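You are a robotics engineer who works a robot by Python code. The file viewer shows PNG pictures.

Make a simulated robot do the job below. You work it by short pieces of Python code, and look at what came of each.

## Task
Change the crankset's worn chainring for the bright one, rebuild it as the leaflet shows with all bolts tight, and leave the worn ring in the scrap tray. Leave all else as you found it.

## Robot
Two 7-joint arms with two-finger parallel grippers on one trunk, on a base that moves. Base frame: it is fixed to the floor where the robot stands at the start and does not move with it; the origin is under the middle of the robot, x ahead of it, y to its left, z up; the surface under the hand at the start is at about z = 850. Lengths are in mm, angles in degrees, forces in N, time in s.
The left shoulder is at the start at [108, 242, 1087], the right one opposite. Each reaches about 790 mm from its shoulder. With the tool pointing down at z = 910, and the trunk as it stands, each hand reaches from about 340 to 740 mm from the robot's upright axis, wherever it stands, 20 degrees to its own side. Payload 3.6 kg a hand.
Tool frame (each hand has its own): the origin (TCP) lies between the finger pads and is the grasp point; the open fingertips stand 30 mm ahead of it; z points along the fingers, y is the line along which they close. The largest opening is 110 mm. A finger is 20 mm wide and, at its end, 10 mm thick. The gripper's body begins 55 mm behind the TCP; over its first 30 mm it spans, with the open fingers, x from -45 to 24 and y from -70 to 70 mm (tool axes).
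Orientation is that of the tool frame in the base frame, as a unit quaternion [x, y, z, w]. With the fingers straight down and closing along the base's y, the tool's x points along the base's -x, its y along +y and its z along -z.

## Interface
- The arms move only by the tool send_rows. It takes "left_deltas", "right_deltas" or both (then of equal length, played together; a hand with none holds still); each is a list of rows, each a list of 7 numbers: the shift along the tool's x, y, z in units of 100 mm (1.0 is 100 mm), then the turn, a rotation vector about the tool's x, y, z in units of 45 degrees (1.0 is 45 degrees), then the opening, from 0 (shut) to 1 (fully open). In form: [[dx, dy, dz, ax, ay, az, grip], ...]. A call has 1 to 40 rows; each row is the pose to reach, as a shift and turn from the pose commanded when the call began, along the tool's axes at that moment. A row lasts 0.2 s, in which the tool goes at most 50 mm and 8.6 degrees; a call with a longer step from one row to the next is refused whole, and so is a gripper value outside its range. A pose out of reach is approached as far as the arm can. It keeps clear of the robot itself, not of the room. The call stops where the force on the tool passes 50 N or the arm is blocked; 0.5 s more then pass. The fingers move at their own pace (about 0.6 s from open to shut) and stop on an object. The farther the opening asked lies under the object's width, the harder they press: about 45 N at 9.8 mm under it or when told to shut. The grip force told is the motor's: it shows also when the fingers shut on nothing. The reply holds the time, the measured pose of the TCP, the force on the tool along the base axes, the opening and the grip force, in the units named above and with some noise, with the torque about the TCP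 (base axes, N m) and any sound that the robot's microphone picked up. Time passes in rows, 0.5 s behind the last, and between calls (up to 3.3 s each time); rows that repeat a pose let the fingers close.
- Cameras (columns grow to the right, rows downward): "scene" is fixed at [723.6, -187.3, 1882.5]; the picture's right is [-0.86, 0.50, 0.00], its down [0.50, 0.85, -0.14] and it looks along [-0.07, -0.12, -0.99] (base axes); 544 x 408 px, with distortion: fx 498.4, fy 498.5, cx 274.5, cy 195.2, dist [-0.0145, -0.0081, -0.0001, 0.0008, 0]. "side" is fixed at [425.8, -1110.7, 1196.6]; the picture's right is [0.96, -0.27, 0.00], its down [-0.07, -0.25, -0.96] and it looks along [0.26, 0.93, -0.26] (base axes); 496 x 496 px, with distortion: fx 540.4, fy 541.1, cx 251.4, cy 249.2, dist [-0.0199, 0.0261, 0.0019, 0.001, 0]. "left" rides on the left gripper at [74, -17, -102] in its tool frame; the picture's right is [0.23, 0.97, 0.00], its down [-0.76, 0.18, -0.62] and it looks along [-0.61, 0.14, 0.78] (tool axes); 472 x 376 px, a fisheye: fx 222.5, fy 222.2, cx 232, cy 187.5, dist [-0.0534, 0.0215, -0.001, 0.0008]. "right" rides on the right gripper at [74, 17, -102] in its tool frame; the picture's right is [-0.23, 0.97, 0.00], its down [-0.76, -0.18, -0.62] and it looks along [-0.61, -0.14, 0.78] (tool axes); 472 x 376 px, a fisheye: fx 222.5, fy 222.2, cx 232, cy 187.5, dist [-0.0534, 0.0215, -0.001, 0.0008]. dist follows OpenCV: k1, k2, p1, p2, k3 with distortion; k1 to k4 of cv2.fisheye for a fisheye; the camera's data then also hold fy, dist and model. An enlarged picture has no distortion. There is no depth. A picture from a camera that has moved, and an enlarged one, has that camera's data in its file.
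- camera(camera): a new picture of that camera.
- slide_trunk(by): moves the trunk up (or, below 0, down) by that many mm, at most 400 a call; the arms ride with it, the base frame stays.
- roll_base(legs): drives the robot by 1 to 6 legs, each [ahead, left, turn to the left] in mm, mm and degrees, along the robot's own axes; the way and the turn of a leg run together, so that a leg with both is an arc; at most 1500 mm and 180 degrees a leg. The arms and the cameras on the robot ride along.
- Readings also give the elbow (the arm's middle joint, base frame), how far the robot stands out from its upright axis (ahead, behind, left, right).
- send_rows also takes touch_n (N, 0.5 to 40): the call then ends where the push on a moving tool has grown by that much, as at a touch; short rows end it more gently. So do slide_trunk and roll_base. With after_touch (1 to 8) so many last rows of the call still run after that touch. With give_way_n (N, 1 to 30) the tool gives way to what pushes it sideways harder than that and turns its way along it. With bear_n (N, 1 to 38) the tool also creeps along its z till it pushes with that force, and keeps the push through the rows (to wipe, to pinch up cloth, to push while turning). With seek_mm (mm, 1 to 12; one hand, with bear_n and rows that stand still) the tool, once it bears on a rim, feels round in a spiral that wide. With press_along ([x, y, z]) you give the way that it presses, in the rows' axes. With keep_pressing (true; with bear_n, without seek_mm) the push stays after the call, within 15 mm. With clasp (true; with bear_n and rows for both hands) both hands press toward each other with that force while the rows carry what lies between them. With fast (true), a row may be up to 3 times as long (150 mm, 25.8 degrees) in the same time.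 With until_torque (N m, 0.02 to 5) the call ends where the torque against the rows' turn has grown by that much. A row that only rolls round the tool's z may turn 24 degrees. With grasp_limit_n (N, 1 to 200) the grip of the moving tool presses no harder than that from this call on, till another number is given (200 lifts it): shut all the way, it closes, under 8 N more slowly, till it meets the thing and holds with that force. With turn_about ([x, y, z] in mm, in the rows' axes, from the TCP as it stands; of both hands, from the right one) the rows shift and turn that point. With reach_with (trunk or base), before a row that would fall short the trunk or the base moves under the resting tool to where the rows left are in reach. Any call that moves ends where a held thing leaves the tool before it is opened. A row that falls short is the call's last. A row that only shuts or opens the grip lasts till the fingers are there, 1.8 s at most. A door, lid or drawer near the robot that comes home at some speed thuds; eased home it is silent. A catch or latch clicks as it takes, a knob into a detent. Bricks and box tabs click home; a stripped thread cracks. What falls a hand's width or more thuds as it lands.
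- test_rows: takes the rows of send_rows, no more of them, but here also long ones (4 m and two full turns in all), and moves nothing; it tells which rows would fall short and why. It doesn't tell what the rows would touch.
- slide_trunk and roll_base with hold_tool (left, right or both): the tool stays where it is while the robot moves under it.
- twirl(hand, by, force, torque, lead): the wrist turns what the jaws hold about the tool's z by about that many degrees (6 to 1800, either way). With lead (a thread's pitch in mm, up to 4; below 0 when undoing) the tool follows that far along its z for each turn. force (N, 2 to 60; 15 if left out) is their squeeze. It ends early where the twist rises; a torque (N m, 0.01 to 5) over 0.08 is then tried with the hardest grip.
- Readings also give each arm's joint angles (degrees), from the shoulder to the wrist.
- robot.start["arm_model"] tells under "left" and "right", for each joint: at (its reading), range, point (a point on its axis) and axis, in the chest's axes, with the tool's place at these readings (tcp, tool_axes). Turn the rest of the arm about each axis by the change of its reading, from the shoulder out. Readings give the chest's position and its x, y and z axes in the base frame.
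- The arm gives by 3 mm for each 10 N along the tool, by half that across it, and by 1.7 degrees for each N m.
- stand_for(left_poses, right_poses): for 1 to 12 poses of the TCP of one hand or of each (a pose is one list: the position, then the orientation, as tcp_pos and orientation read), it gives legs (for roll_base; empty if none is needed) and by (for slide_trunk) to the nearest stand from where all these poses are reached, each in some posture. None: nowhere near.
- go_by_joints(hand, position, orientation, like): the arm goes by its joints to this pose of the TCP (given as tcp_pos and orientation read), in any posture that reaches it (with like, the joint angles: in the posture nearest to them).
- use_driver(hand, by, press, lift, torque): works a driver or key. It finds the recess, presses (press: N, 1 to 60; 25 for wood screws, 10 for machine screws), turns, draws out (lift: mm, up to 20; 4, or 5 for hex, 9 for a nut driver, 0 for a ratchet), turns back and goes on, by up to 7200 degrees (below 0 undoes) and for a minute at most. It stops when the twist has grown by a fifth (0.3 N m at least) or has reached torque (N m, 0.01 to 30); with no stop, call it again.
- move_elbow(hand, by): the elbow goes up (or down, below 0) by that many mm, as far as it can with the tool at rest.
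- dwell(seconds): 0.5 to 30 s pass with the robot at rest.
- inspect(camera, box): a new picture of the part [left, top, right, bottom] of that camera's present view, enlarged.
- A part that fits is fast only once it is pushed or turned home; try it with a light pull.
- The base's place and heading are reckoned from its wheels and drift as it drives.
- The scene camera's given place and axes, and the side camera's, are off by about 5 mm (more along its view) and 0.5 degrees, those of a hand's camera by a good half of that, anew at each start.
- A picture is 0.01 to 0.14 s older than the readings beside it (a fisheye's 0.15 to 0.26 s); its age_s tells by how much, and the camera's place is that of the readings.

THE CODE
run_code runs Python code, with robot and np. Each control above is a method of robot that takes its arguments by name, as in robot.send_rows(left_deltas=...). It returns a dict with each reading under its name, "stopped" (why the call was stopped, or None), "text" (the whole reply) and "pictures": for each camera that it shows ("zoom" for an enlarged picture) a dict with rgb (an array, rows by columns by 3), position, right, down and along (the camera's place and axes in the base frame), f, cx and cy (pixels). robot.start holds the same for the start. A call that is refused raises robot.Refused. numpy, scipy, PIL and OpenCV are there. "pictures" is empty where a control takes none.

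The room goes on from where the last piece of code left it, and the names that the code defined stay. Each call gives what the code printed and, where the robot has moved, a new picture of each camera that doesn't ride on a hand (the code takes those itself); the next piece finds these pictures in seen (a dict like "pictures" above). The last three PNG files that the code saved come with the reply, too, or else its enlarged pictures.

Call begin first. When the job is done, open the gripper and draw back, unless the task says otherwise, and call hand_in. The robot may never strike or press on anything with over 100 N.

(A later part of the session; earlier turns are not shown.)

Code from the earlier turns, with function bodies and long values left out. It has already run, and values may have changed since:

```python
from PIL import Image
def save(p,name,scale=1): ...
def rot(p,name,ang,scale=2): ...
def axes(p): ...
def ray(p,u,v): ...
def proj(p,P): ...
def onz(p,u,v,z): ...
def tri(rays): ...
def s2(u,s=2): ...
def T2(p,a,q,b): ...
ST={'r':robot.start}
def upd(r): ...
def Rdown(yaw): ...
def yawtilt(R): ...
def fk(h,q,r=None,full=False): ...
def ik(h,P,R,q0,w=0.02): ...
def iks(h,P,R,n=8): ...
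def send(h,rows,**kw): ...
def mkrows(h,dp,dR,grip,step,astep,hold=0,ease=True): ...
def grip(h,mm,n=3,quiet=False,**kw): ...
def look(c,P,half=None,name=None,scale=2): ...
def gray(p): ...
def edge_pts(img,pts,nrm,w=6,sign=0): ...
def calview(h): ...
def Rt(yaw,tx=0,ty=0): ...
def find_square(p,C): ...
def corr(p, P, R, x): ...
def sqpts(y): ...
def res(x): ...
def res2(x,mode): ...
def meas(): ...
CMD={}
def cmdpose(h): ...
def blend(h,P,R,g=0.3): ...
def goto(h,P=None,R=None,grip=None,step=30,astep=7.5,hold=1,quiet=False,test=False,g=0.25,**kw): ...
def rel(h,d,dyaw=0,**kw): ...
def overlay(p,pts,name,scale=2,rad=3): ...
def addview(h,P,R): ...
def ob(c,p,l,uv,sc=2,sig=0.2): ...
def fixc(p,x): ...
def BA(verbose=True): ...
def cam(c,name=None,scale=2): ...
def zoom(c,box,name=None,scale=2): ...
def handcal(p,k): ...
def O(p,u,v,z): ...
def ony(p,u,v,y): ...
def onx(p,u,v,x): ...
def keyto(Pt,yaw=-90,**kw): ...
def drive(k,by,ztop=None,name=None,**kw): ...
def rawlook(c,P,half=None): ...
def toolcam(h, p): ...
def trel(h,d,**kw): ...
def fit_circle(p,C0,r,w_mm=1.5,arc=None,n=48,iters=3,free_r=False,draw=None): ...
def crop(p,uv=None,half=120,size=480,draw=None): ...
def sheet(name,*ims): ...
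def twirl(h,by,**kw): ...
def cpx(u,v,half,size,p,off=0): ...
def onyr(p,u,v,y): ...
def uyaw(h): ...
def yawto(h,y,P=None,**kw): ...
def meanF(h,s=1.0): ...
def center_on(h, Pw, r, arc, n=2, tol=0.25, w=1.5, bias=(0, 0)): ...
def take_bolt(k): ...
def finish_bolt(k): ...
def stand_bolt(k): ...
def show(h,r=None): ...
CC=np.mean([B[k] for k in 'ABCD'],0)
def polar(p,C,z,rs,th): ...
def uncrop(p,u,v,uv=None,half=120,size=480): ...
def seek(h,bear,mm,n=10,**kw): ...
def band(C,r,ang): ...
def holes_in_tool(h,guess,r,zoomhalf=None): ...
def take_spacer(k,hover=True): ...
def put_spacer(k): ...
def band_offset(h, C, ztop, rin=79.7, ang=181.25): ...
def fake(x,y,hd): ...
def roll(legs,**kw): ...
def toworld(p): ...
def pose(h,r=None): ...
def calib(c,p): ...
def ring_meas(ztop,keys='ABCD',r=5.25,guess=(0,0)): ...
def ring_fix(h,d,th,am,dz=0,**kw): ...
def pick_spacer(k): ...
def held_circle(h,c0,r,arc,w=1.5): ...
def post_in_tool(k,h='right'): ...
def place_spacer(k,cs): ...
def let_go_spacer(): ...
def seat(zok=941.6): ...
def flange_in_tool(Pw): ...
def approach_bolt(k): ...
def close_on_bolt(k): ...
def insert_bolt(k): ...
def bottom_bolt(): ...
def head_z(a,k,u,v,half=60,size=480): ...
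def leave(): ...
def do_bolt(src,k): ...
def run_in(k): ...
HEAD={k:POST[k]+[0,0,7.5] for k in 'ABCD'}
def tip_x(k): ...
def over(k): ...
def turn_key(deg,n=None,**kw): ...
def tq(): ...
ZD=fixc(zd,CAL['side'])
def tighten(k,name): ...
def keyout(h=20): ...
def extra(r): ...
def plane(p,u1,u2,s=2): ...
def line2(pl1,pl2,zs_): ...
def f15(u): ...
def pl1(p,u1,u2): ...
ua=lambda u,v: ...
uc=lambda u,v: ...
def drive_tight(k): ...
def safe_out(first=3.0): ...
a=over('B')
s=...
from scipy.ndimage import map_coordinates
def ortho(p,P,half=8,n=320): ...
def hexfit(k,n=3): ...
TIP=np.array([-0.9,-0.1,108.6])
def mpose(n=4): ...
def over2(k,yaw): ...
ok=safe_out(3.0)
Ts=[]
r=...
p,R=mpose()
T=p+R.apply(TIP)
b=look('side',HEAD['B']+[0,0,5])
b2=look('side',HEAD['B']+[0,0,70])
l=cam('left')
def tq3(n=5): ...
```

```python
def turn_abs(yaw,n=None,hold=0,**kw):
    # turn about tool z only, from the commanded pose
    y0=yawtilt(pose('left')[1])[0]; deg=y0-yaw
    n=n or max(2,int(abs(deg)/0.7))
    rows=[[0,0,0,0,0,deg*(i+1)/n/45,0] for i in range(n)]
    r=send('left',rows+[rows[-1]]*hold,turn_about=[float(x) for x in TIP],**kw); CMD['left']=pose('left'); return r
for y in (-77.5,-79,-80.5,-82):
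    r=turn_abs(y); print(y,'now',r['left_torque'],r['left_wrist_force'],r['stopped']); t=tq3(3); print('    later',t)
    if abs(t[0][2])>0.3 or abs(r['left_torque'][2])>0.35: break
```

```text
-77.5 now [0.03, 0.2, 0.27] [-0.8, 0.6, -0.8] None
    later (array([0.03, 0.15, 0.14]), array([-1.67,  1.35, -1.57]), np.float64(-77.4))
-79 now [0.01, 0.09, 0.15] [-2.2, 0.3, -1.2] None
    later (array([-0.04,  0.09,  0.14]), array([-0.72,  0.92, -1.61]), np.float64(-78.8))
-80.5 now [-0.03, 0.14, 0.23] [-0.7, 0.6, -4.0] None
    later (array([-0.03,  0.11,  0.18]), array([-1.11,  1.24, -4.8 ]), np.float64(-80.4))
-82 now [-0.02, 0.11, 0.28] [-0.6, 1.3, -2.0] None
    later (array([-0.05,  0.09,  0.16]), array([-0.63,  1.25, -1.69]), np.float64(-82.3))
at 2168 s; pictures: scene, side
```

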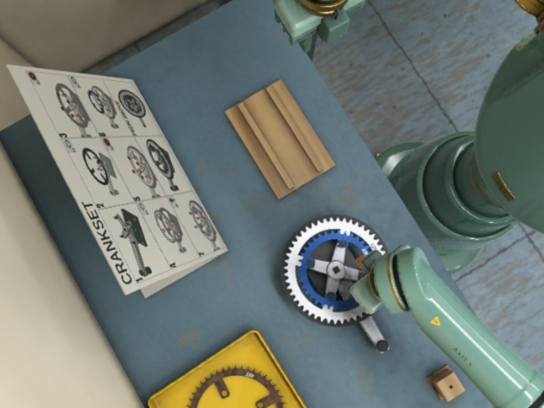

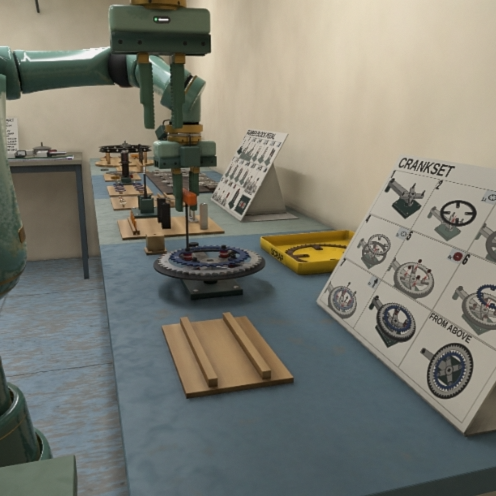

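```python
def sidecrop(p,P,half=10,n=400,gain=2.0):
    # view-plane resample centred on P
    g=np.linspace(-half,half,n); X,Y=np.meshgrid(g,g)
    u0=np.array(proj(p,P)); rt=np.array(p['right']); dn=np.array(p['down'])
    ux=np.array(proj(p,P+rt))-u0; uy=np.array(proj(p,P+dn))-u0
    U=u0[0]+X*ux[0]+Y*uy[0]; V=u0[1]+X*ux[1]+Y*uy[1]
    im=np.stack([map_coordinates(p['rgb'][...,c].astype(float),[V,U],order=3) for c in range(3)],-1)
    return np.clip(im*gain,0,255)
Pb=HEAD['B']+[0,0,-7]
now=np.mean([sidecrop(look('side',HEAD['B']+[0,0,5]),Pb,half=14,n=480) for i in range(3)],0)
ims=[sidecrop(a,Pb,half=14,n=480),now,sidecrop(ZD,Pb,half=14,n=480)]
out=np.hstack(ims).astype('uint8'); out[::40,::6]=(0,255,0)
Image.fromarray(out).save('o.png')
```

```text
at 2168 s; pictures: o.png
```

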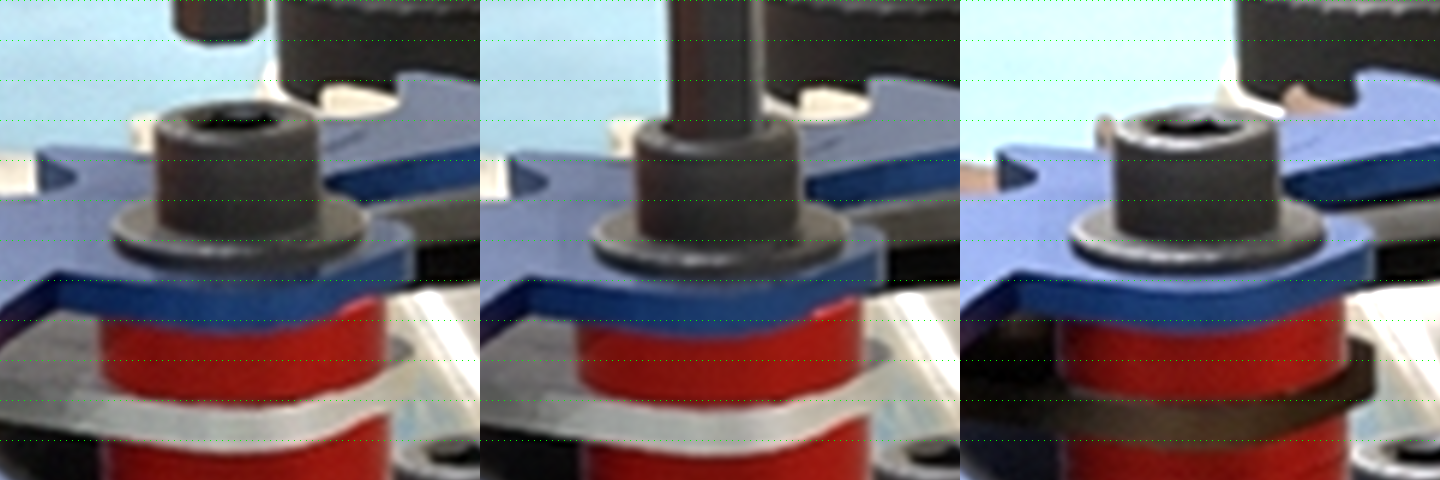

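```python
for y in (-76,-71,-68.5,-66,-64,-62,-60,-58,-56):
    r=turn_abs(y); t=tq3(5); print(y,'now',r['left_torque'][2],'later',t)
    if t[0][2]<0.04 and y>-70: break
```

```text
-76 now 0.06 later (array([0.1 , 0.08, 0.02]), array([-0.66,  1.02, -1.63]), np.float64(-76.1))
-71 now -0.01 later (array([0.03, 0.07, 0.01]), array([-0.46,  0.41, -0.5 ]), np.float64(-71.1))
-68.5 now 0.02 later (array([ 0.08,  0.17, -0.01]), array([-1.58,  0.6 ,  0.4 ]), np.float64(-68.3))
at 2181 s; pictures: scene, side
```

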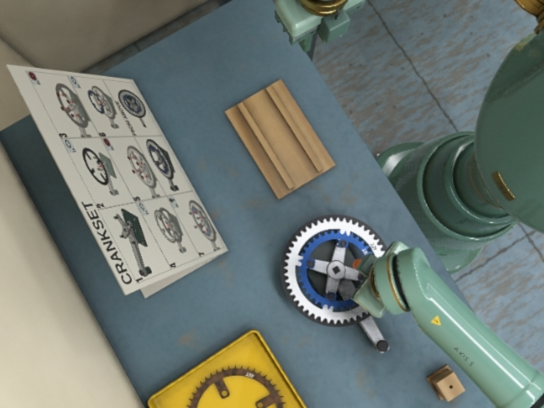

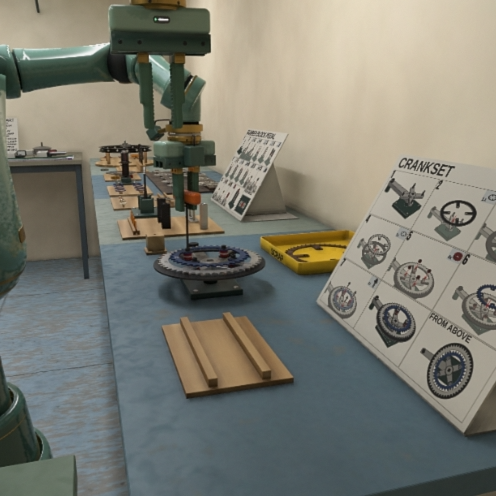

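```python
turn_abs(-72)
print(tq3(3))
r=rel('left',[0,0,8],step=0.7,touch_n=7,hold=0)
if not r['stopped']:
    r=rel('left',[0,0,14],step=3,touch_n=7,quiet=True)
    keyto(HEAD['B']+[-20,110,40],-90,step=20,hold=2)
    def tops(n=3):
        return np.hstack([np.clip(np.mean([ortho(look('scene',HEAD[k]),HEAD[k],half=6,n=360) for i in range(n)],0)*2.2,0,255).astype('uint8') for k in 'ABCD'])
    Image.fromarray(tops()).save('o.png')
```

```text
(array([-0.02,  0.02,  0.  ]), array([-0.22, -0.12,  0.93]), np.float64(-72.0))
L t=2187 p=[ 579.82  -87.07 1037.4 ] yaw=-71.97 tilt=[-0.03  0.16] F=[ 0.4  0.2 -0.3] T=[-0.02  0.01  0.01] gap=17.2 gf=44.3 j=[104, 13, -106, 93, 125, -90, 32]
L t=2191 p=[ 562.21   24.29 1073.2 ] yaw=-90.04 tilt=[-0.49  0.  ] F=[ 0.   0.  -0.5] T=[-0.03 -0.03  0.01] gap=17.2 gf=44.5 j=[108, 34, -103, 109, 128, -97, 13]
at 2191 s; pictures: scene, side, o.png
```

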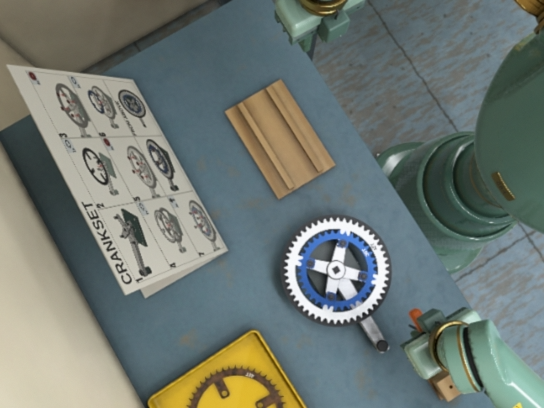

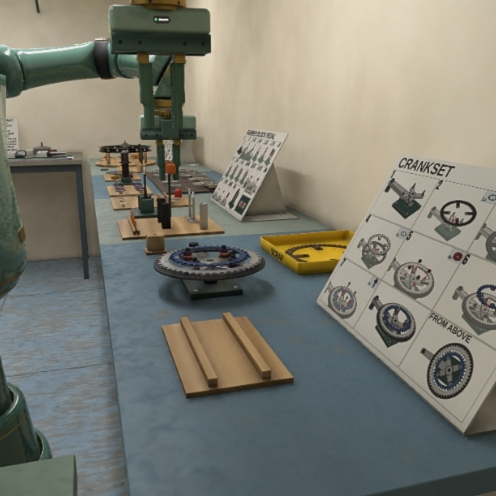

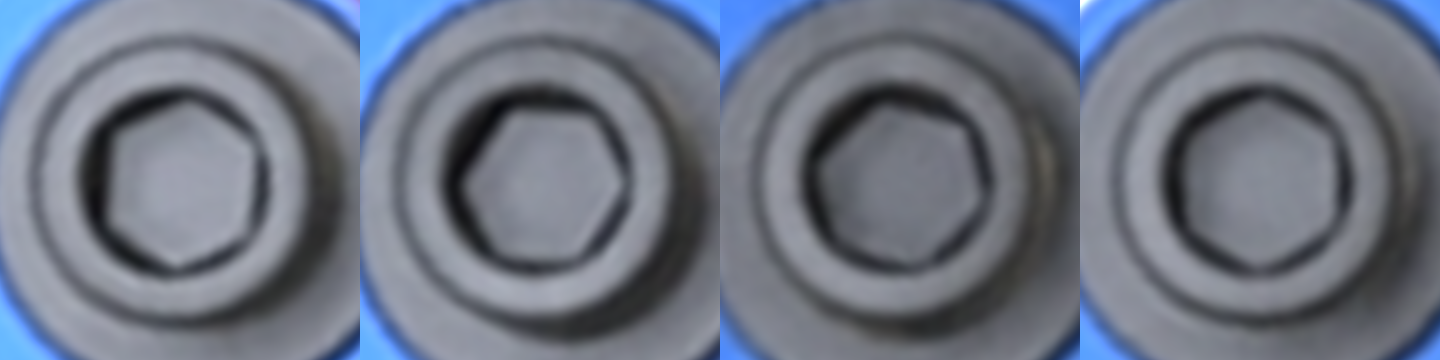

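```python
from scipy.ndimage import gaussian_filter
from scipy.optimize import minimize
def hexang(im,half=6):
    g=gaussian_filter(im.mean(-1),1.5); n=g.shape[0]; s_=(n-1)/(2*half)
    t=np.linspace(-0.9,0.9,9)[None]
    def score(x):
        a,cx,cy,r0=x; ang=np.radians(a+30+60*np.arange(6))[:,None]
        def samp(r):
            X=cx+r*np.cos(ang)-t*np.sin(ang); Y=cy+r*np.sin(ang)+t*np.cos(ang)
            return map_coordinates(g,[(half-Y)*s_,(X+half)*s_],order=1).mean()
        return samp(r0+0.25)-samp(r0-0.25)
    best=min((minimize(score,[a0,0.1,-0.1,2.5],method='Nelder-Mead',options=dict(initial_simplex=np.array([a0,0.1,-0.1,2.5])+np.vstack([np.zeros(4),np.diag([6,.15,.15,.1])]),xatol=.02,fatol=.01)) for a0 in (0,15,30,45)),key=lambda r:r.fun)
    return best.x[0]%60,np.round(best.x[1:],2),round(best.fun,1)
def angs(n=2):
    o={}
    for k in 'ABCD':
        im=np.mean([ortho(look('scene',HEAD[k]),HEAD[k],half=6,n=240) for i in range(n)],0); o[k]=hexang(im)
    print({k:(round(v[0],1),v[2]) for k,v in o.items()}); return o
print({k:round(hexang(ortho(s,HEAD[k],half=6,n=240))[0],1) for k in 'ABCD'})
angs(); upd(robot.dwell(seconds=20)); _=angs()
```

```text
{'A': np.float64(25.4), 'B': np.float64(39.2), 'C': np.float64(43.6), 'D': np.float64(30.0)}
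{'A': (np.float64(25.7), np.float64(-39.1)), 'B': (np.float64(56.6), np.float64(-35.1)), 'C': (np.float64(44.7), np.float64(-26.5)), 'D': (np.float64(30.0), np.float64(-30.2))}
{'A': (np.float64(25.6), np.float64(-39.1)), 'B': (np.float64(56.1), np.float64(-35.0)), 'C': (np.float64(44.6), np.float64(-26.3)), 'D': (np.float64(30.1), np.float64(-30.5))}
at 2211 s; pictures: scene, side, 1681_zoom.png, 1683_zoom.png, 1685_zoom.png
```

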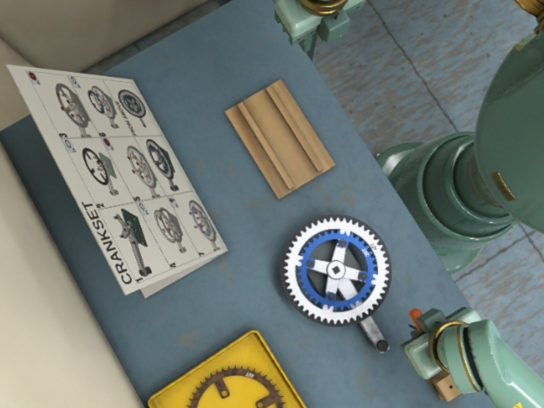

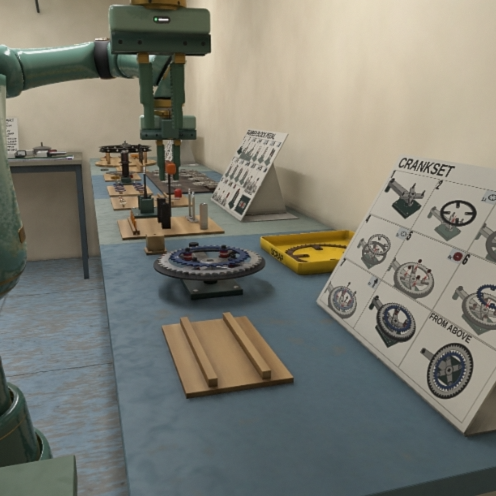

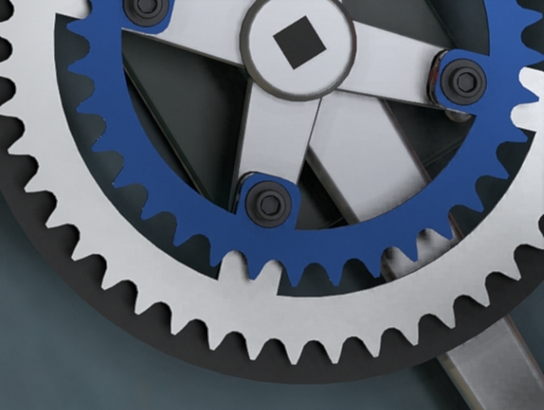

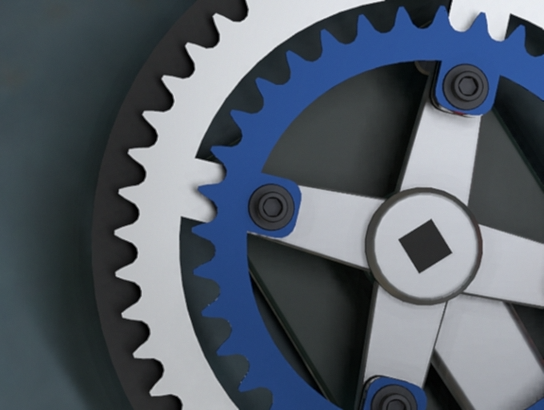

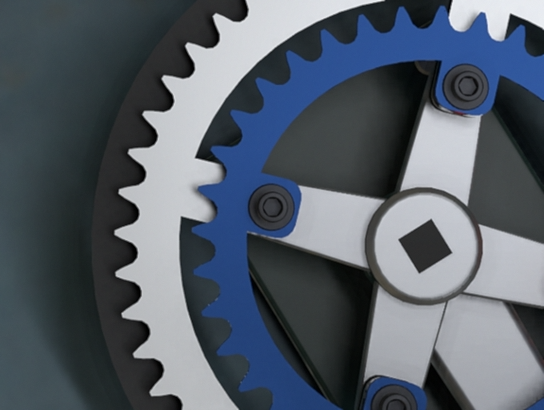

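```python
def insert(k,yaw):
    im=over2(k,yaw)
    r=rel('left',[0,0,-8.5],step=0.6,touch_n=3,hold=0)
    p,R=mpose(3); T=p+R.apply(TIP); print('tip-head',T-HEAD[k],ST['r']['left_mean force'])
    a=look('side',HEAD[k]+[0,0,5])
    return T-HEAD[k],np.hstack([im,crop(a,proj(a,HEAD[k]+[0,0,2]),half=40,size=480,draw=[proj(a,HEAD[k]),proj(a,T)])])
d,im=insert('B',-93.5); sheet('o.png',im)
```

```text
tip-head [ 0.7  -0.02  5.1 ] (np.float64(-93.4407639805958), array([0., 0.]))
L t=2219 p=[ 581.73  -85.38 1032.9 ] yaw=-93.44 tilt=[0. 0.] F=[-1.   0.1 -0.4] T=[ 0.03 -0.01 -0.04] gap=17.2 gf=44.8 j=[101, 14, -102, 93, 123, -94, 13] STOP=stopped in row 12 (left hand): the force on the tool changed by as much as was asked
tip-head [2.1  0.38 0.6 ] [-0.06, 0.26, -0.26]
at 2221 s; pictures: scene, side, o.png
```

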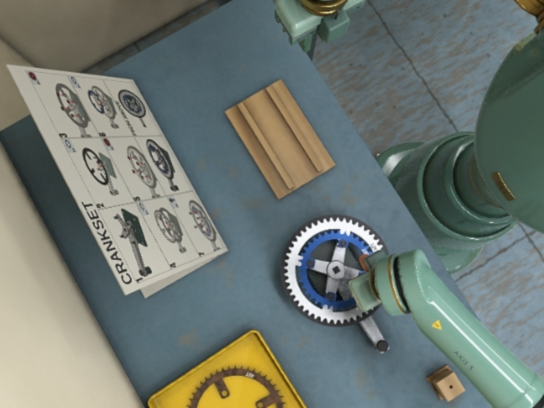

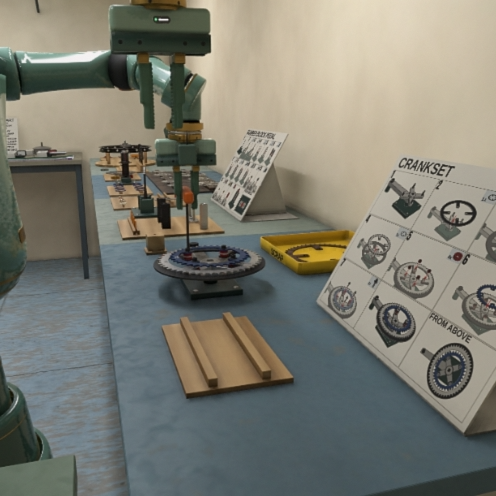

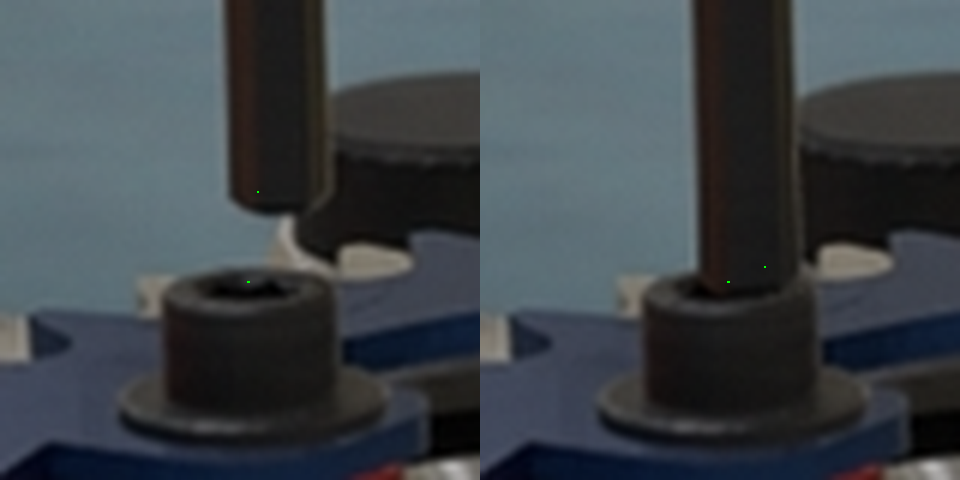

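```python
rel('left',[0,0,2],step=1,quiet=True); rel('left',[-1.3,0,0],step=1,hold=2,quiet=True)
def sv(k):
    a=look('side',HEAD[k]+[0,0,5]); return crop(a,proj(a,HEAD[k]+[0,0,2]),half=40,size=480,draw=[proj(a,HEAD[k])])
i1=sv('B')
r=seek('left',5,2); print(r['text'].split('chest axes')[1].split('\n',1)[-1])
p,R=mpose(3); print(p+R.apply(TIP)-HEAD['B'],tq3(2))
sheet('o.png',i1,sv('B'))
```

```text
>> the left tool went since the first touch: [0.5, 0.6, 0.0]
L t=2239 p=[ 579.43  -84.47 1031.4 ] yaw=-93.76 tilt=[-0.09 -0.4 ] F=[-1.1 -1.5  7. ] T=[-0.22  0.05  0.  ] gap=17.2 gf=43.9 j=[100, 14, -102, 93, 123, -94, 12]
stops so far: 1, the hardest at 51 N
[-0.44  0.67 -0.99] (array([-0.2 ,  0.04,  0.01]), array([-0.34, -1.93,  5.69]), np.float64(-93.9))
at 2242 s; pictures: scene, side, o.png
```

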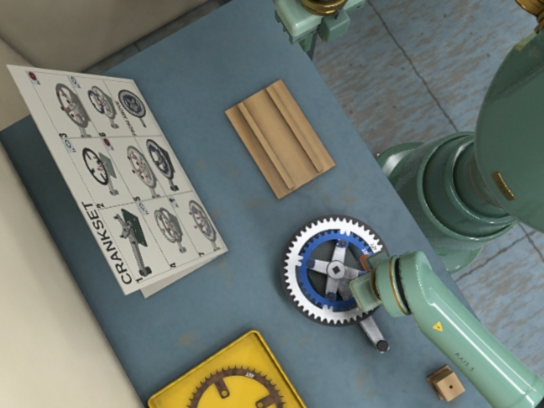

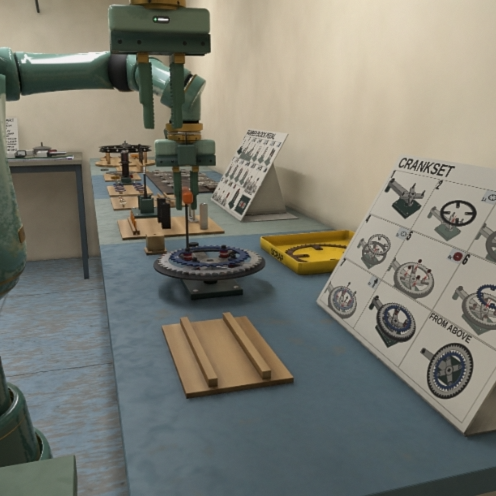

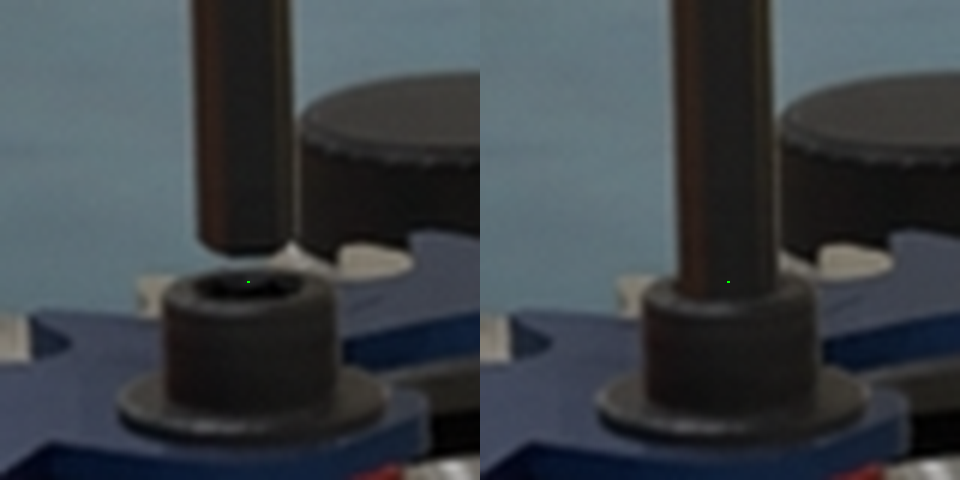

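```python
rel('left',[0,-1.0,0],step=0.5,quiet=True)
for y in np.arange(-98,-140,-4.):
    r=turn_abs(y,n=3,hold=2,bear_n=6); p,R=pose('left'); T=p+R.apply(TIP)-HEAD['B']
    print(y,round(yawtilt(R)[0],1),T,r['left_torque'],r['left_wrist_force'],r['stopped'])
    if T[2]<-2.6 or abs(r['left_torque'][2])>0.15: break
sheet('o.png',sv('B'))
```

```text
-98.0 -98.2 [ 0.15  0.1  -0.99] [-0.06, 0.1, -0.02] [-1.7, -1.1, 5.8] None
-102.0 -102.0 [ 0.14  0.24 -1.  ] [-0.03, 0.13, -0.03] [-0.7, -0.6, 4.8] None
-106.0 -106.0 [ 0.84  1.28 -1.89] [-0.03, -0.03, 0.0] [-0.8, -0.8, 3.4] None
-110.0 -110.0 [-0.42 -0.06 -0.9 ] [0.02, 0.1, 0.02] [-0.5, 0.6, 3.9] None
-114.0 -113.9 [ 0.52  1.11 -1.8 ] [-0.07, 0.05, 0.02] [-0.8, -0.1, 2.6] None
-118.0 -118.3 [ 0.5   1.01 -3.79] [0.0, 0.07, -0.01] [-0.7, 0.4, 4.5] None
at 2250 s; pictures: scene, side, o.png
```

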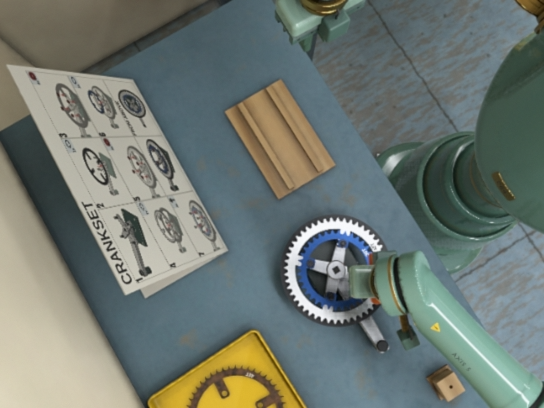

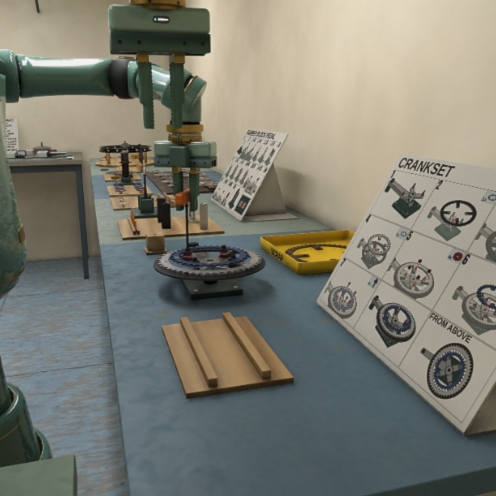

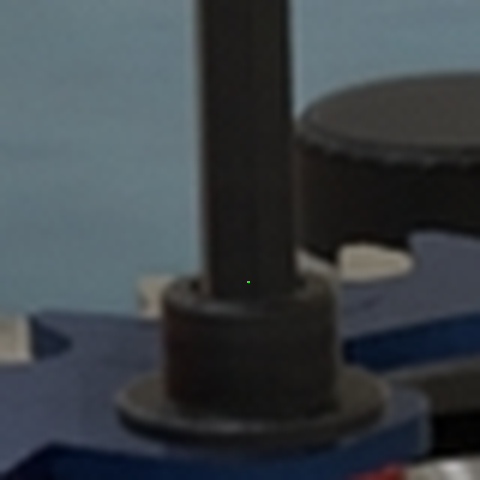

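```python
r=turn_abs(-122,n=3,hold=3,bear_n=8); print(tq3(2)); p,R=pose('left'); print(p+R.apply(TIP)-HEAD['B'])
r=turn_abs(-150,n=28,until_torque=0.3); print(r['stopped'],r['left_torque'],r['left_wrist_force'],yawtilt(pose('left')[1]),r.get('sound'))
for i in range(3): print(tq3(2))
```

```text
(array([0.01, 0.11, 0.01]), array([-0.68,  0.44,  8.4 ]), np.float64(-121.8))
[ 0.51  1.17 -3.8 ]
stopped in row 21 (left hand): the torque grew by the amount asked; the commanded pose is now the measured one [0.01, 0.03, 0.11] [-1.5, -0.3, 1.1] (np.float64(-140.21456304607727), array([-0.14, -0.29])) None
(array([0.03, 0.04, 0.15]), array([-1.26, -0.52,  1.01]), np.float64(-140.2))
(array([0.06, 0.  , 0.16]), array([-1.21, -0.29,  1.12]), np.float64(-140.2))
(array([0.06, 0.04, 0.14]), array([-1.25,  0.17,  1.31]), np.float64(-140.2))
at 2261 s; pictures: scene, side
```

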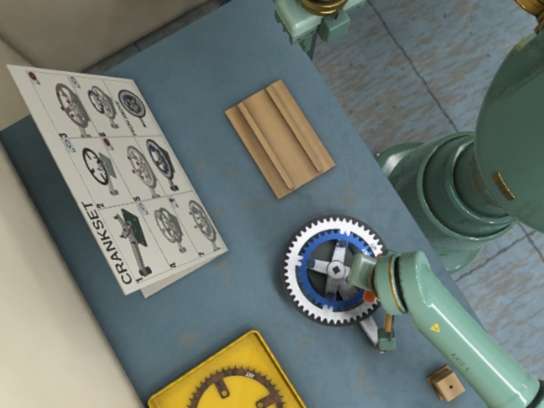

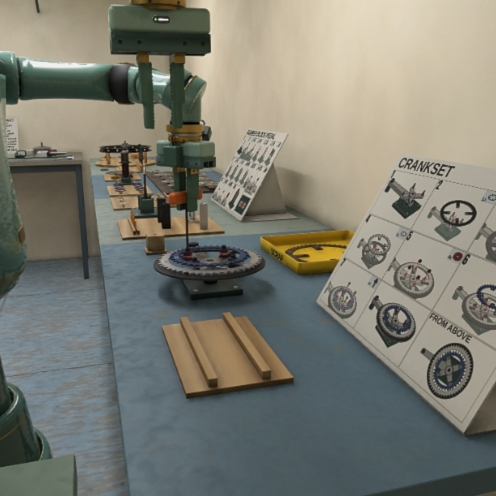

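```python
r=turn_abs(-152,n=12,until_torque=0.3); print(r['stopped'],r['left_torque'],r['left_wrist_force'],yawtilt(pose('left')[1])); print(r['text'][-400:])
for i in range(3): print(tq3(2))
```

```text
None [0.05, -0.02, 0.34] [-1.8, -0.8, 0.3] (np.float64(-151.48845751805734), array([ 0.03, -0.11]))
7.1]
right_elbow: [295.7, -634.1, 1304.2]
left joints allow a turn about the tool's z of: [160.0, -260.0]
trunk travel left (down, up): [-369.0, 394.0]
robot x, y, heading: [133.0, -99.7, 0.3]
stands out: [532.0, 307.0, 349.0, 599.0]
chest position: [165.5, -104.2, 1256.0]
chest axes: [[0.9957, 0.0069, -0.0927], [-0.0069, 1.0, 0.0003], [0.0927, 0.0003, 0.9957]]
stops so far: 1, the hardest at 51 N
(array([ 0.07, -0.02,  0.23]), array([-2.36, -0.43,  1.1 ]), np.float64(-151.7))
(array([ 0.06, -0.01,  0.26]), array([-2.08,  0.02,  0.93]), np.float64(-151.7))
(array([ 0.06, -0.04,  0.22]), array([-1.58, -0.28,  0.97]), np.float64(-151.7))
at 2269 s; pictures: scene, side
```

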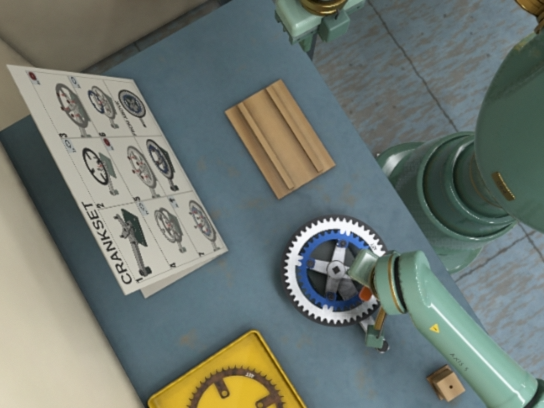

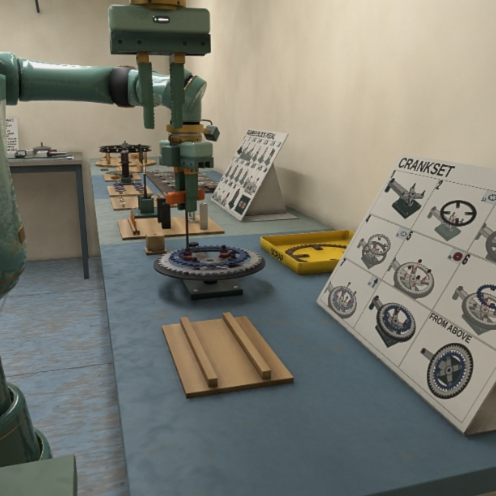

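```python
def free_out(back=8):
    y=yawtilt(pose('left')[1])[0]
    for i in range(3):
        y+=back if i==0 else 5
        r=turn_abs(y,n=2,hold=1); t=tq3(3); print('  back to',t)
        if t[0][2]<-0.06: print('back flank'); y-=5; turn_abs(y,n=2,hold=1); t=tq3(3); print(t); break
        if t[0][2]<0.05: break
    if abs(t[0][2])>0.06: return False
    r=rel('left',[0,0,8],step=0.7,touch_n=7,hold=0)
    if r['stopped']: return False
    r=rel('left',[0,0,14],step=3,touch_n=7,quiet=True)
    return not r['stopped']
ok=free_out(); print(ok)
if ok:
    yawto('left',-90); keyto(HEAD['B']+[-20,110,40],-90,step=20,hold=2); _=angs()
    Image.fromarray(tops()).save('o.png')
```

```text
back to (array([0.02, 0.08, 0.  ]), array([-0.87,  0.1 ,  1.5 ]), np.float64(-144.5))
L t=2273 p=[ 581.64  -83.98 1028.2 ] yaw=-144.09 tilt=[-0.11 -0.4 ] F=[-0.9 -1.2 -2.8] T=[0.03 0.02 0.08] gap=17.2 gf=44.1 j=[94, 15, -94, 93, 120, -103, -34] STOP=stopped in row 7 (left hand): the force on the tool changed by as much as was asked
False
at 2273 s; pictures: scene, side
```

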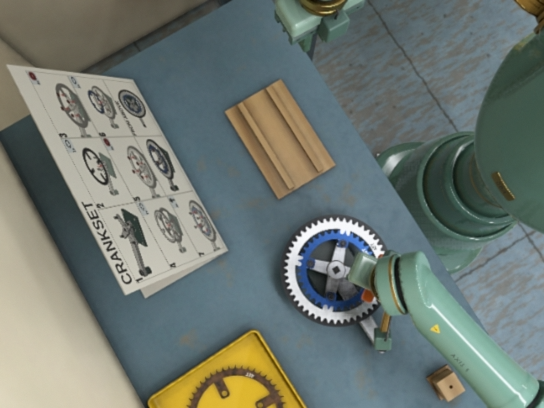

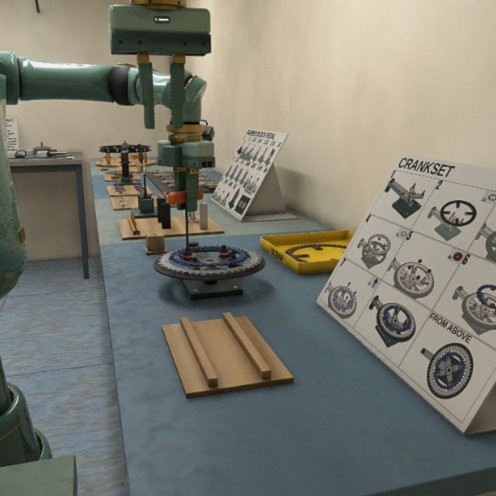

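```python
ok=free_out(9); print(ok)
if ok:
    yawto('left',-90); keyto(HEAD['B']+[-20,110,40],-90,step=20,hold=2); _=angs()
    Image.fromarray(tops()).save('o.png')
```

```text
back to (array([0.03, 0.08, 0.01]), array([-0.52,  0.39, -0.37]), np.float64(-135.2))
L t=2278 p=[ 581.03  -85.77 1037.1 ] yaw=-135.17 tilt=[-0.06 -0.15] F=[ 0.  -0.1 -0.1] T=[-0.04 -0.01 -0.01] gap=17.2 gf=44.3 j=[96, 14, -95, 93, 122, -102, -25]
True
L t=2282 p=[ 580.84  -83.77 1052.  ] yaw=-90.20 tilt=[ 0.57 -0.08] F=[-0.9  0.3  0.3] T=[ 0.    0.02 -0.01] gap=17.2 gf=43.9 j=[104, 14, -103, 94, 126, -94, 16]
L t=2284 p=[ 559.01   22.7  1072.1 ] yaw=-90.28 tilt=[0.41 0.08] F=[-0.3 -0.7  0. ] T=[ 0.03  0.   -0.01] gap=17.2 gf=44.3 j=[108, 34, -103, 110, 126, -96, 14]
{'A': (np.float64(25.8), np.float64(-39.2)), 'B': (np.float64(49.8), np.float64(-34.3)), 'C': (np.float64(44.8), np.float64(-26.5)), 'D': (np.float64(30.1), np.float64(-30.4))}
at 2284 s; pictures: scene, side, o.png
```

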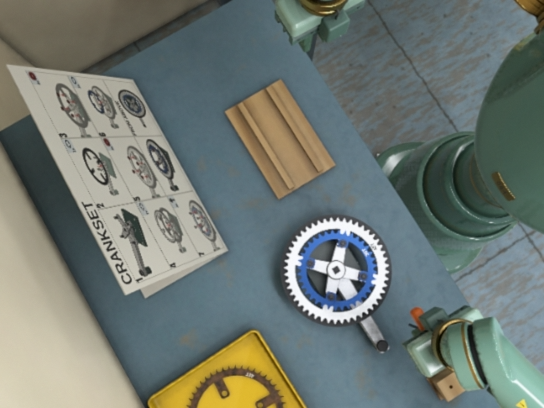

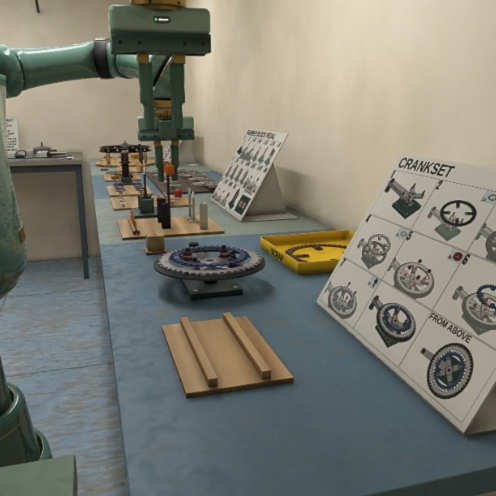

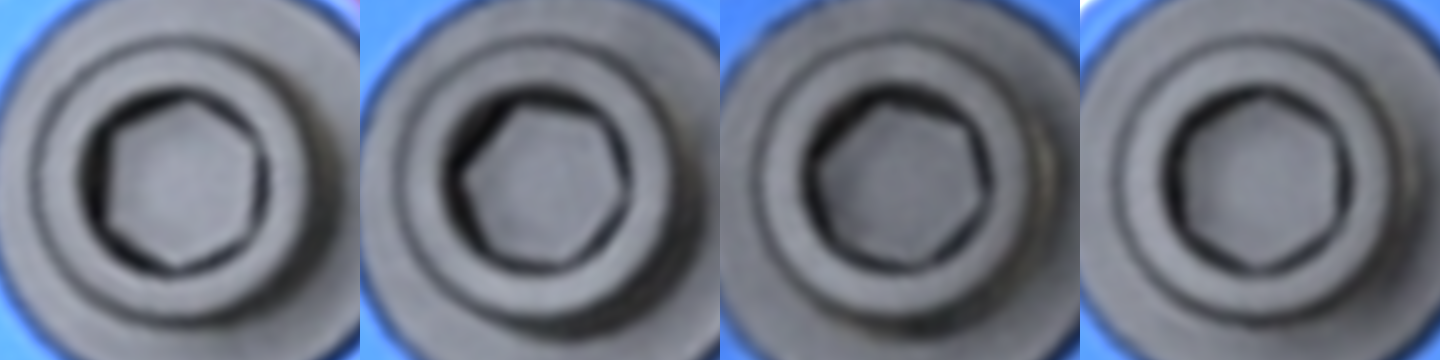

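```python
print(ZD['rgb'].shape, {k:ZD[k] for k in ZD if k!='rgb'})
Z=[look('side',np.r_[CC[:2],915.]) for i in range(4)]
rows=[]
for k in 'ABCD':
    P=HEAD[k]+[0,0,-7]
    rows.append(np.vstack([sidecrop(ZD,P,half=13,n=390),np.mean([sidecrop(z,P,half=13,n=390) for z in Z],0)]))
Image.fromarray(np.hstack(rows).astype('uint8')).save('o.png')
sheet('t.png',ZD['rgb'],Z[0]['rgb'])
```

```text
(496, 496, 3) {'position': array([  426.24, -1114.7 ,  1192.8 ]), 'right': array([ 0.96, -0.27, -0.  ]), 'down': array([-0.07, -0.25, -0.97]), 'along': array([ 0.26,  0.93, -0.26]), 'f': 3265.2, 'cx': 504.2, 'cy': 177.0, 'age_s': 0.112}
at 2284 s; pictures: o.png, t.png
```

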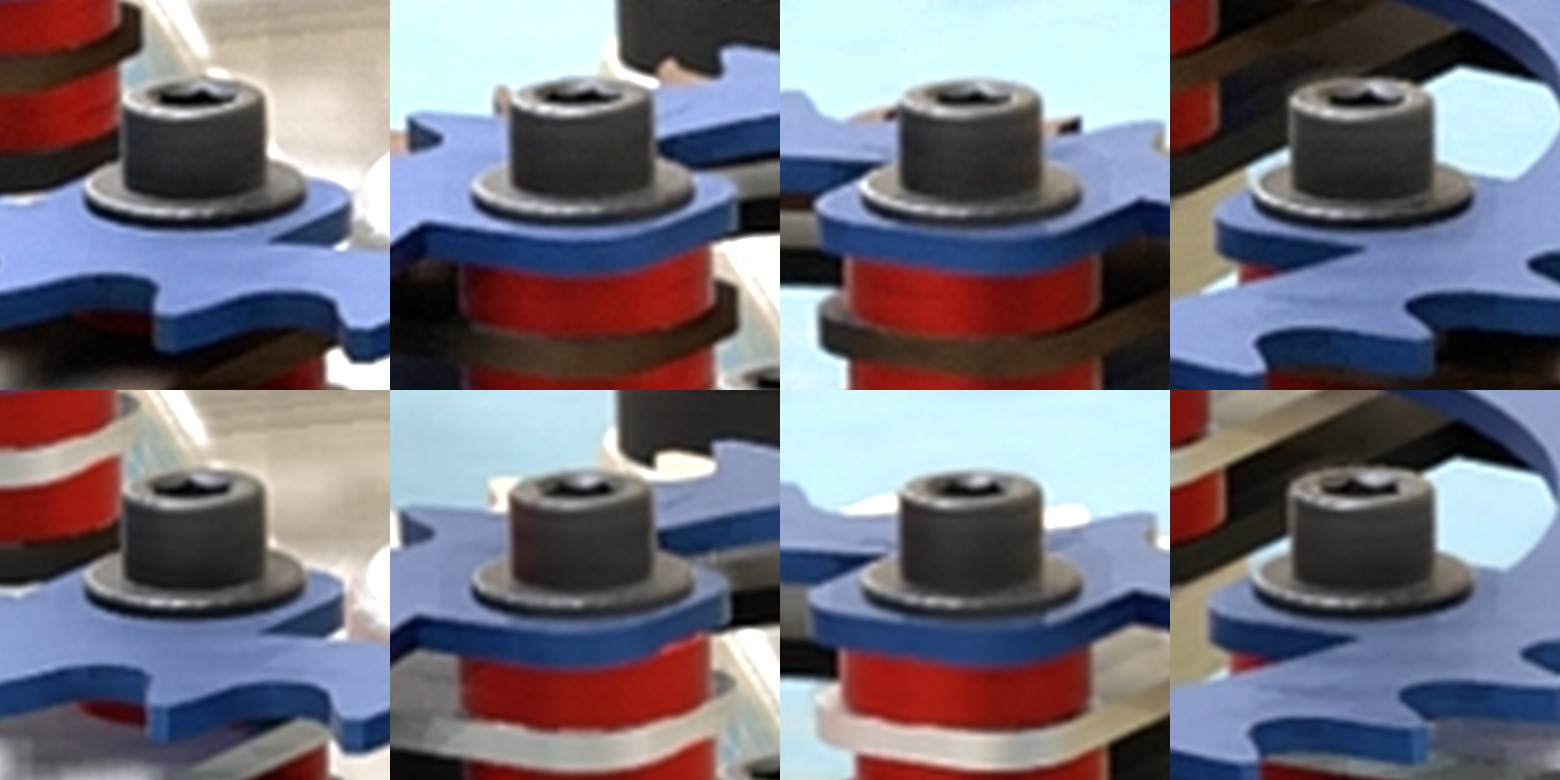

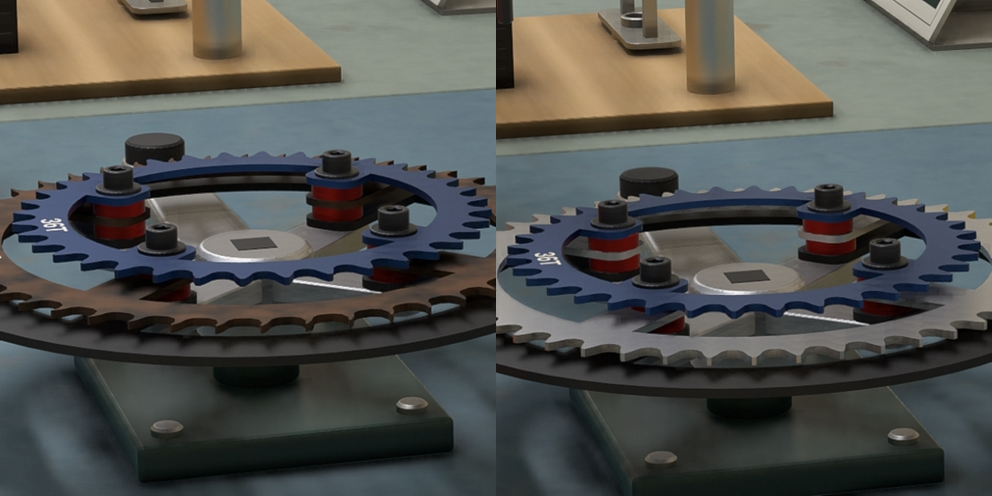

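```python
def sample(p,P,X,Y):
    u0=np.array(proj(p,P)); rt=np.array(p['right']); dn=np.array(p['down'])
    ux=np.array(proj(p,P+rt))-u0; uy=np.array(proj(p,P+dn))-u0
    U=u0[0]+X*ux[0]+Y*uy[0]; V=u0[1]+X*ux[1]+Y*uy[1]
    return map_coordinates(gaussian_filter(p['rgb'].astype(float).mean(-1),0.7),[V,U],order=3)
def reg(p0,ps,P,xr,yr):
    X,Y=np.meshgrid(np.arange(*xr,0.25),np.arange(*yr,0.25))
    A=sample(p0,P,X,Y); gA=np.gradient(A,axis=0); out=[]
    for p in ps:
        ds=np.arange(-0.9,0.91,0.1); best=[]
        def c(x):
            B=sample(p,P,X+x[0],Y+x[1]); return -np.corrcoef(np.r_[gA.ravel(),np.gradient(A,axis=1).ravel()],np.r_[np.gradient(B,axis=0).ravel(),np.gradient(B,axis=1).ravel()])[0,1]
        r=minimize(c,[0,0],method='Nelder-Mead',options=dict(initial_simplex=[[0,0],[.2,0],[0,.2]],xatol=.004,fatol=1e-4)); out.append(np.r_[r.x,-r.fun])
    return np.round(np.mean(out,0),3),np.round(np.std(out,0)[1],3)
def heights(Z):
    print('hub',reg(ZD,Z,np.r_[CC[:2],899.],(-10,10),(-6,6)))
    print('pedal',reg(ZD,Z,HEAD['B'],(6,20),(-12,-5)))
    for k in 'ABCD':
        print(k,'top',reg(ZD,Z,HEAD[k],(-4,4),(-2.5,2.8)),'flange',reg(ZD,Z,HEAD[k],(-5,5),(6,8.3)))
heights(Z)
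```

```text
hub (array([-0.2 ,  0.04,  0.97]), np.float64(0.0))
pedal (array([-0.02,  0.05,  0.94]), np.float64(0.002))
A top (array([-0.14,  0.05,  0.93]), np.float64(0.0)) flange (array([-0.04,  0.03,  0.98]), np.float64(0.001))
B top (array([0.16, 0.22, 0.93]), np.float64(0.0)) flange (array([0.11, 0.18, 0.97]), np.float64(0.001))
C top (array([-0.12,  0.09,  0.92]), np.float64(0.0)) flange (array([0.08, 0.13, 0.96]), np.float64(0.001))
D top (array([-0.21, -0.07,  0.93]), np.float64(0.0)) flange (array([-0.1 , -0.07,  0.98]), np.float64(0.002))
at 2284 s; pictures: none, as the robot has not moved
```

```python
keyto(HEAD['B']+[0,0,30],-90,quiet=True,step=20)
sheet('o.png',over2('D',-88))
```

```text
tip-head [0.3  0.78 3.13] (np.float64(-87.72757172455218), array([-0.08, -0.24]))
at 2292 s; pictures: scene, side, o.png
```

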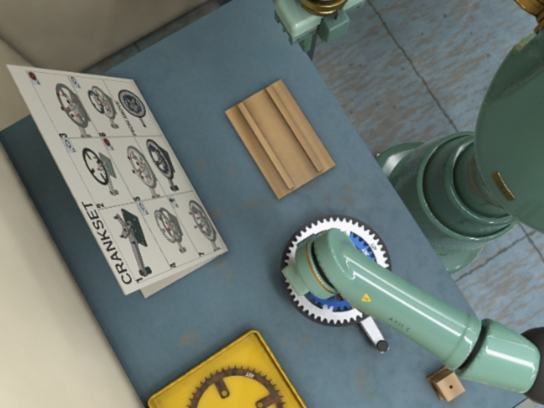

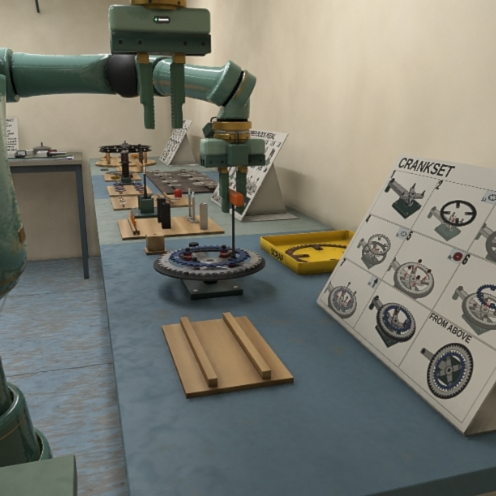

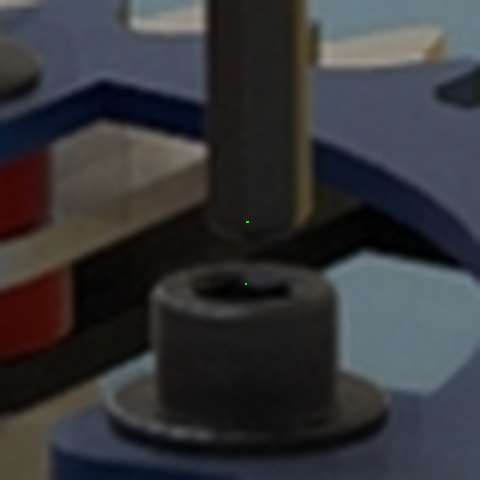

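```python
rel('left',[-0.9,0,1.2],step=0.5,hold=2,quiet=True); i1=sv('D')
r,im=drive_tight('D'); print(r['stopped']); sheet('o.png',i1); sheet('t.png',im)
```

```text
D stops so far: 1, the hardest at 51 N | turned: 169.0 | stopped: the twist has grown
L t=2329 p=[ 653.48 -157.53 1028.1 ] yaw=-21.07 tilt=[-0.32  0.18] F=[-1.3  1.1  0.6] T=[-0.02 -0.11 -0.04] gap=17.2 gf=44.7 j=[97, -6, -102, 56, 128, -97, 70] STOP=the twist has grown
the twist has grown
at 2329 s; pictures: scene, side, o.png, t.png
```

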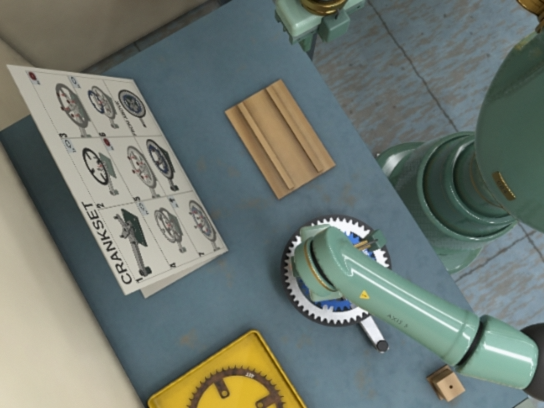

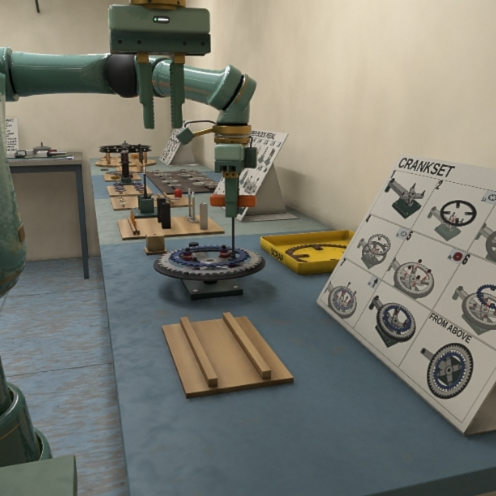

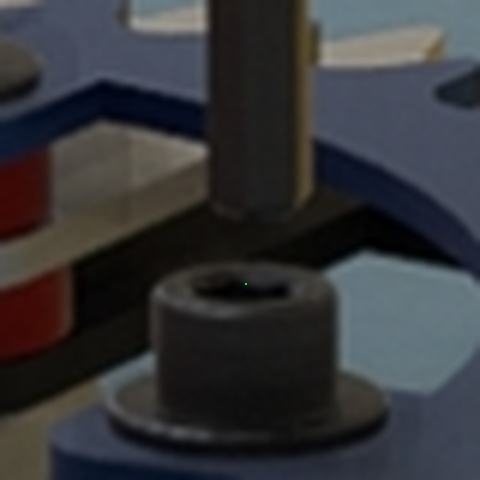

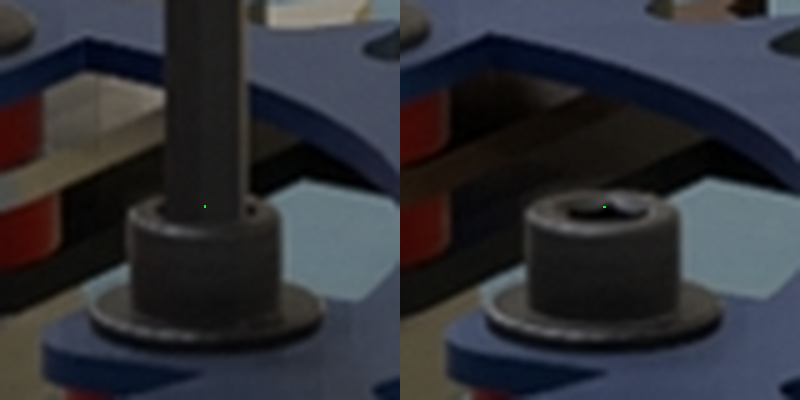

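```python
y0=yawtilt(pose('left')[1])[0]; t0=tq3(3); print(t0)
r=turn_abs(y0-16,n=16,until_torque=float(np.clip(0.31-t0[0][2],0.1,0.31))); print(r['stopped'],r['left_torque'],yawtilt(pose('left')[1])); print(tq3(3))
print([k for k in r if 'sound' in k.lower() or 'hear' in k.lower()], 'crack' in r['text'])
```

```text
(array([-0.03, -0.04,  0.1 ]), array([-2.59,  0.97,  1.29]), np.float64(-20.7))
stopped in row 3 (left hand): the torque grew by the amount asked; the commanded pose is now the measured one [0.0, -0.08, 0.07] (np.float64(-21.291551218126596), array([-0.23,  0.04]))
(array([ 0.01, -0.02,  0.15]), array([-2.43,  1.05,  1.46]), np.float64(-21.0))
[] False
at 2333 s; pictures: scene, side
```

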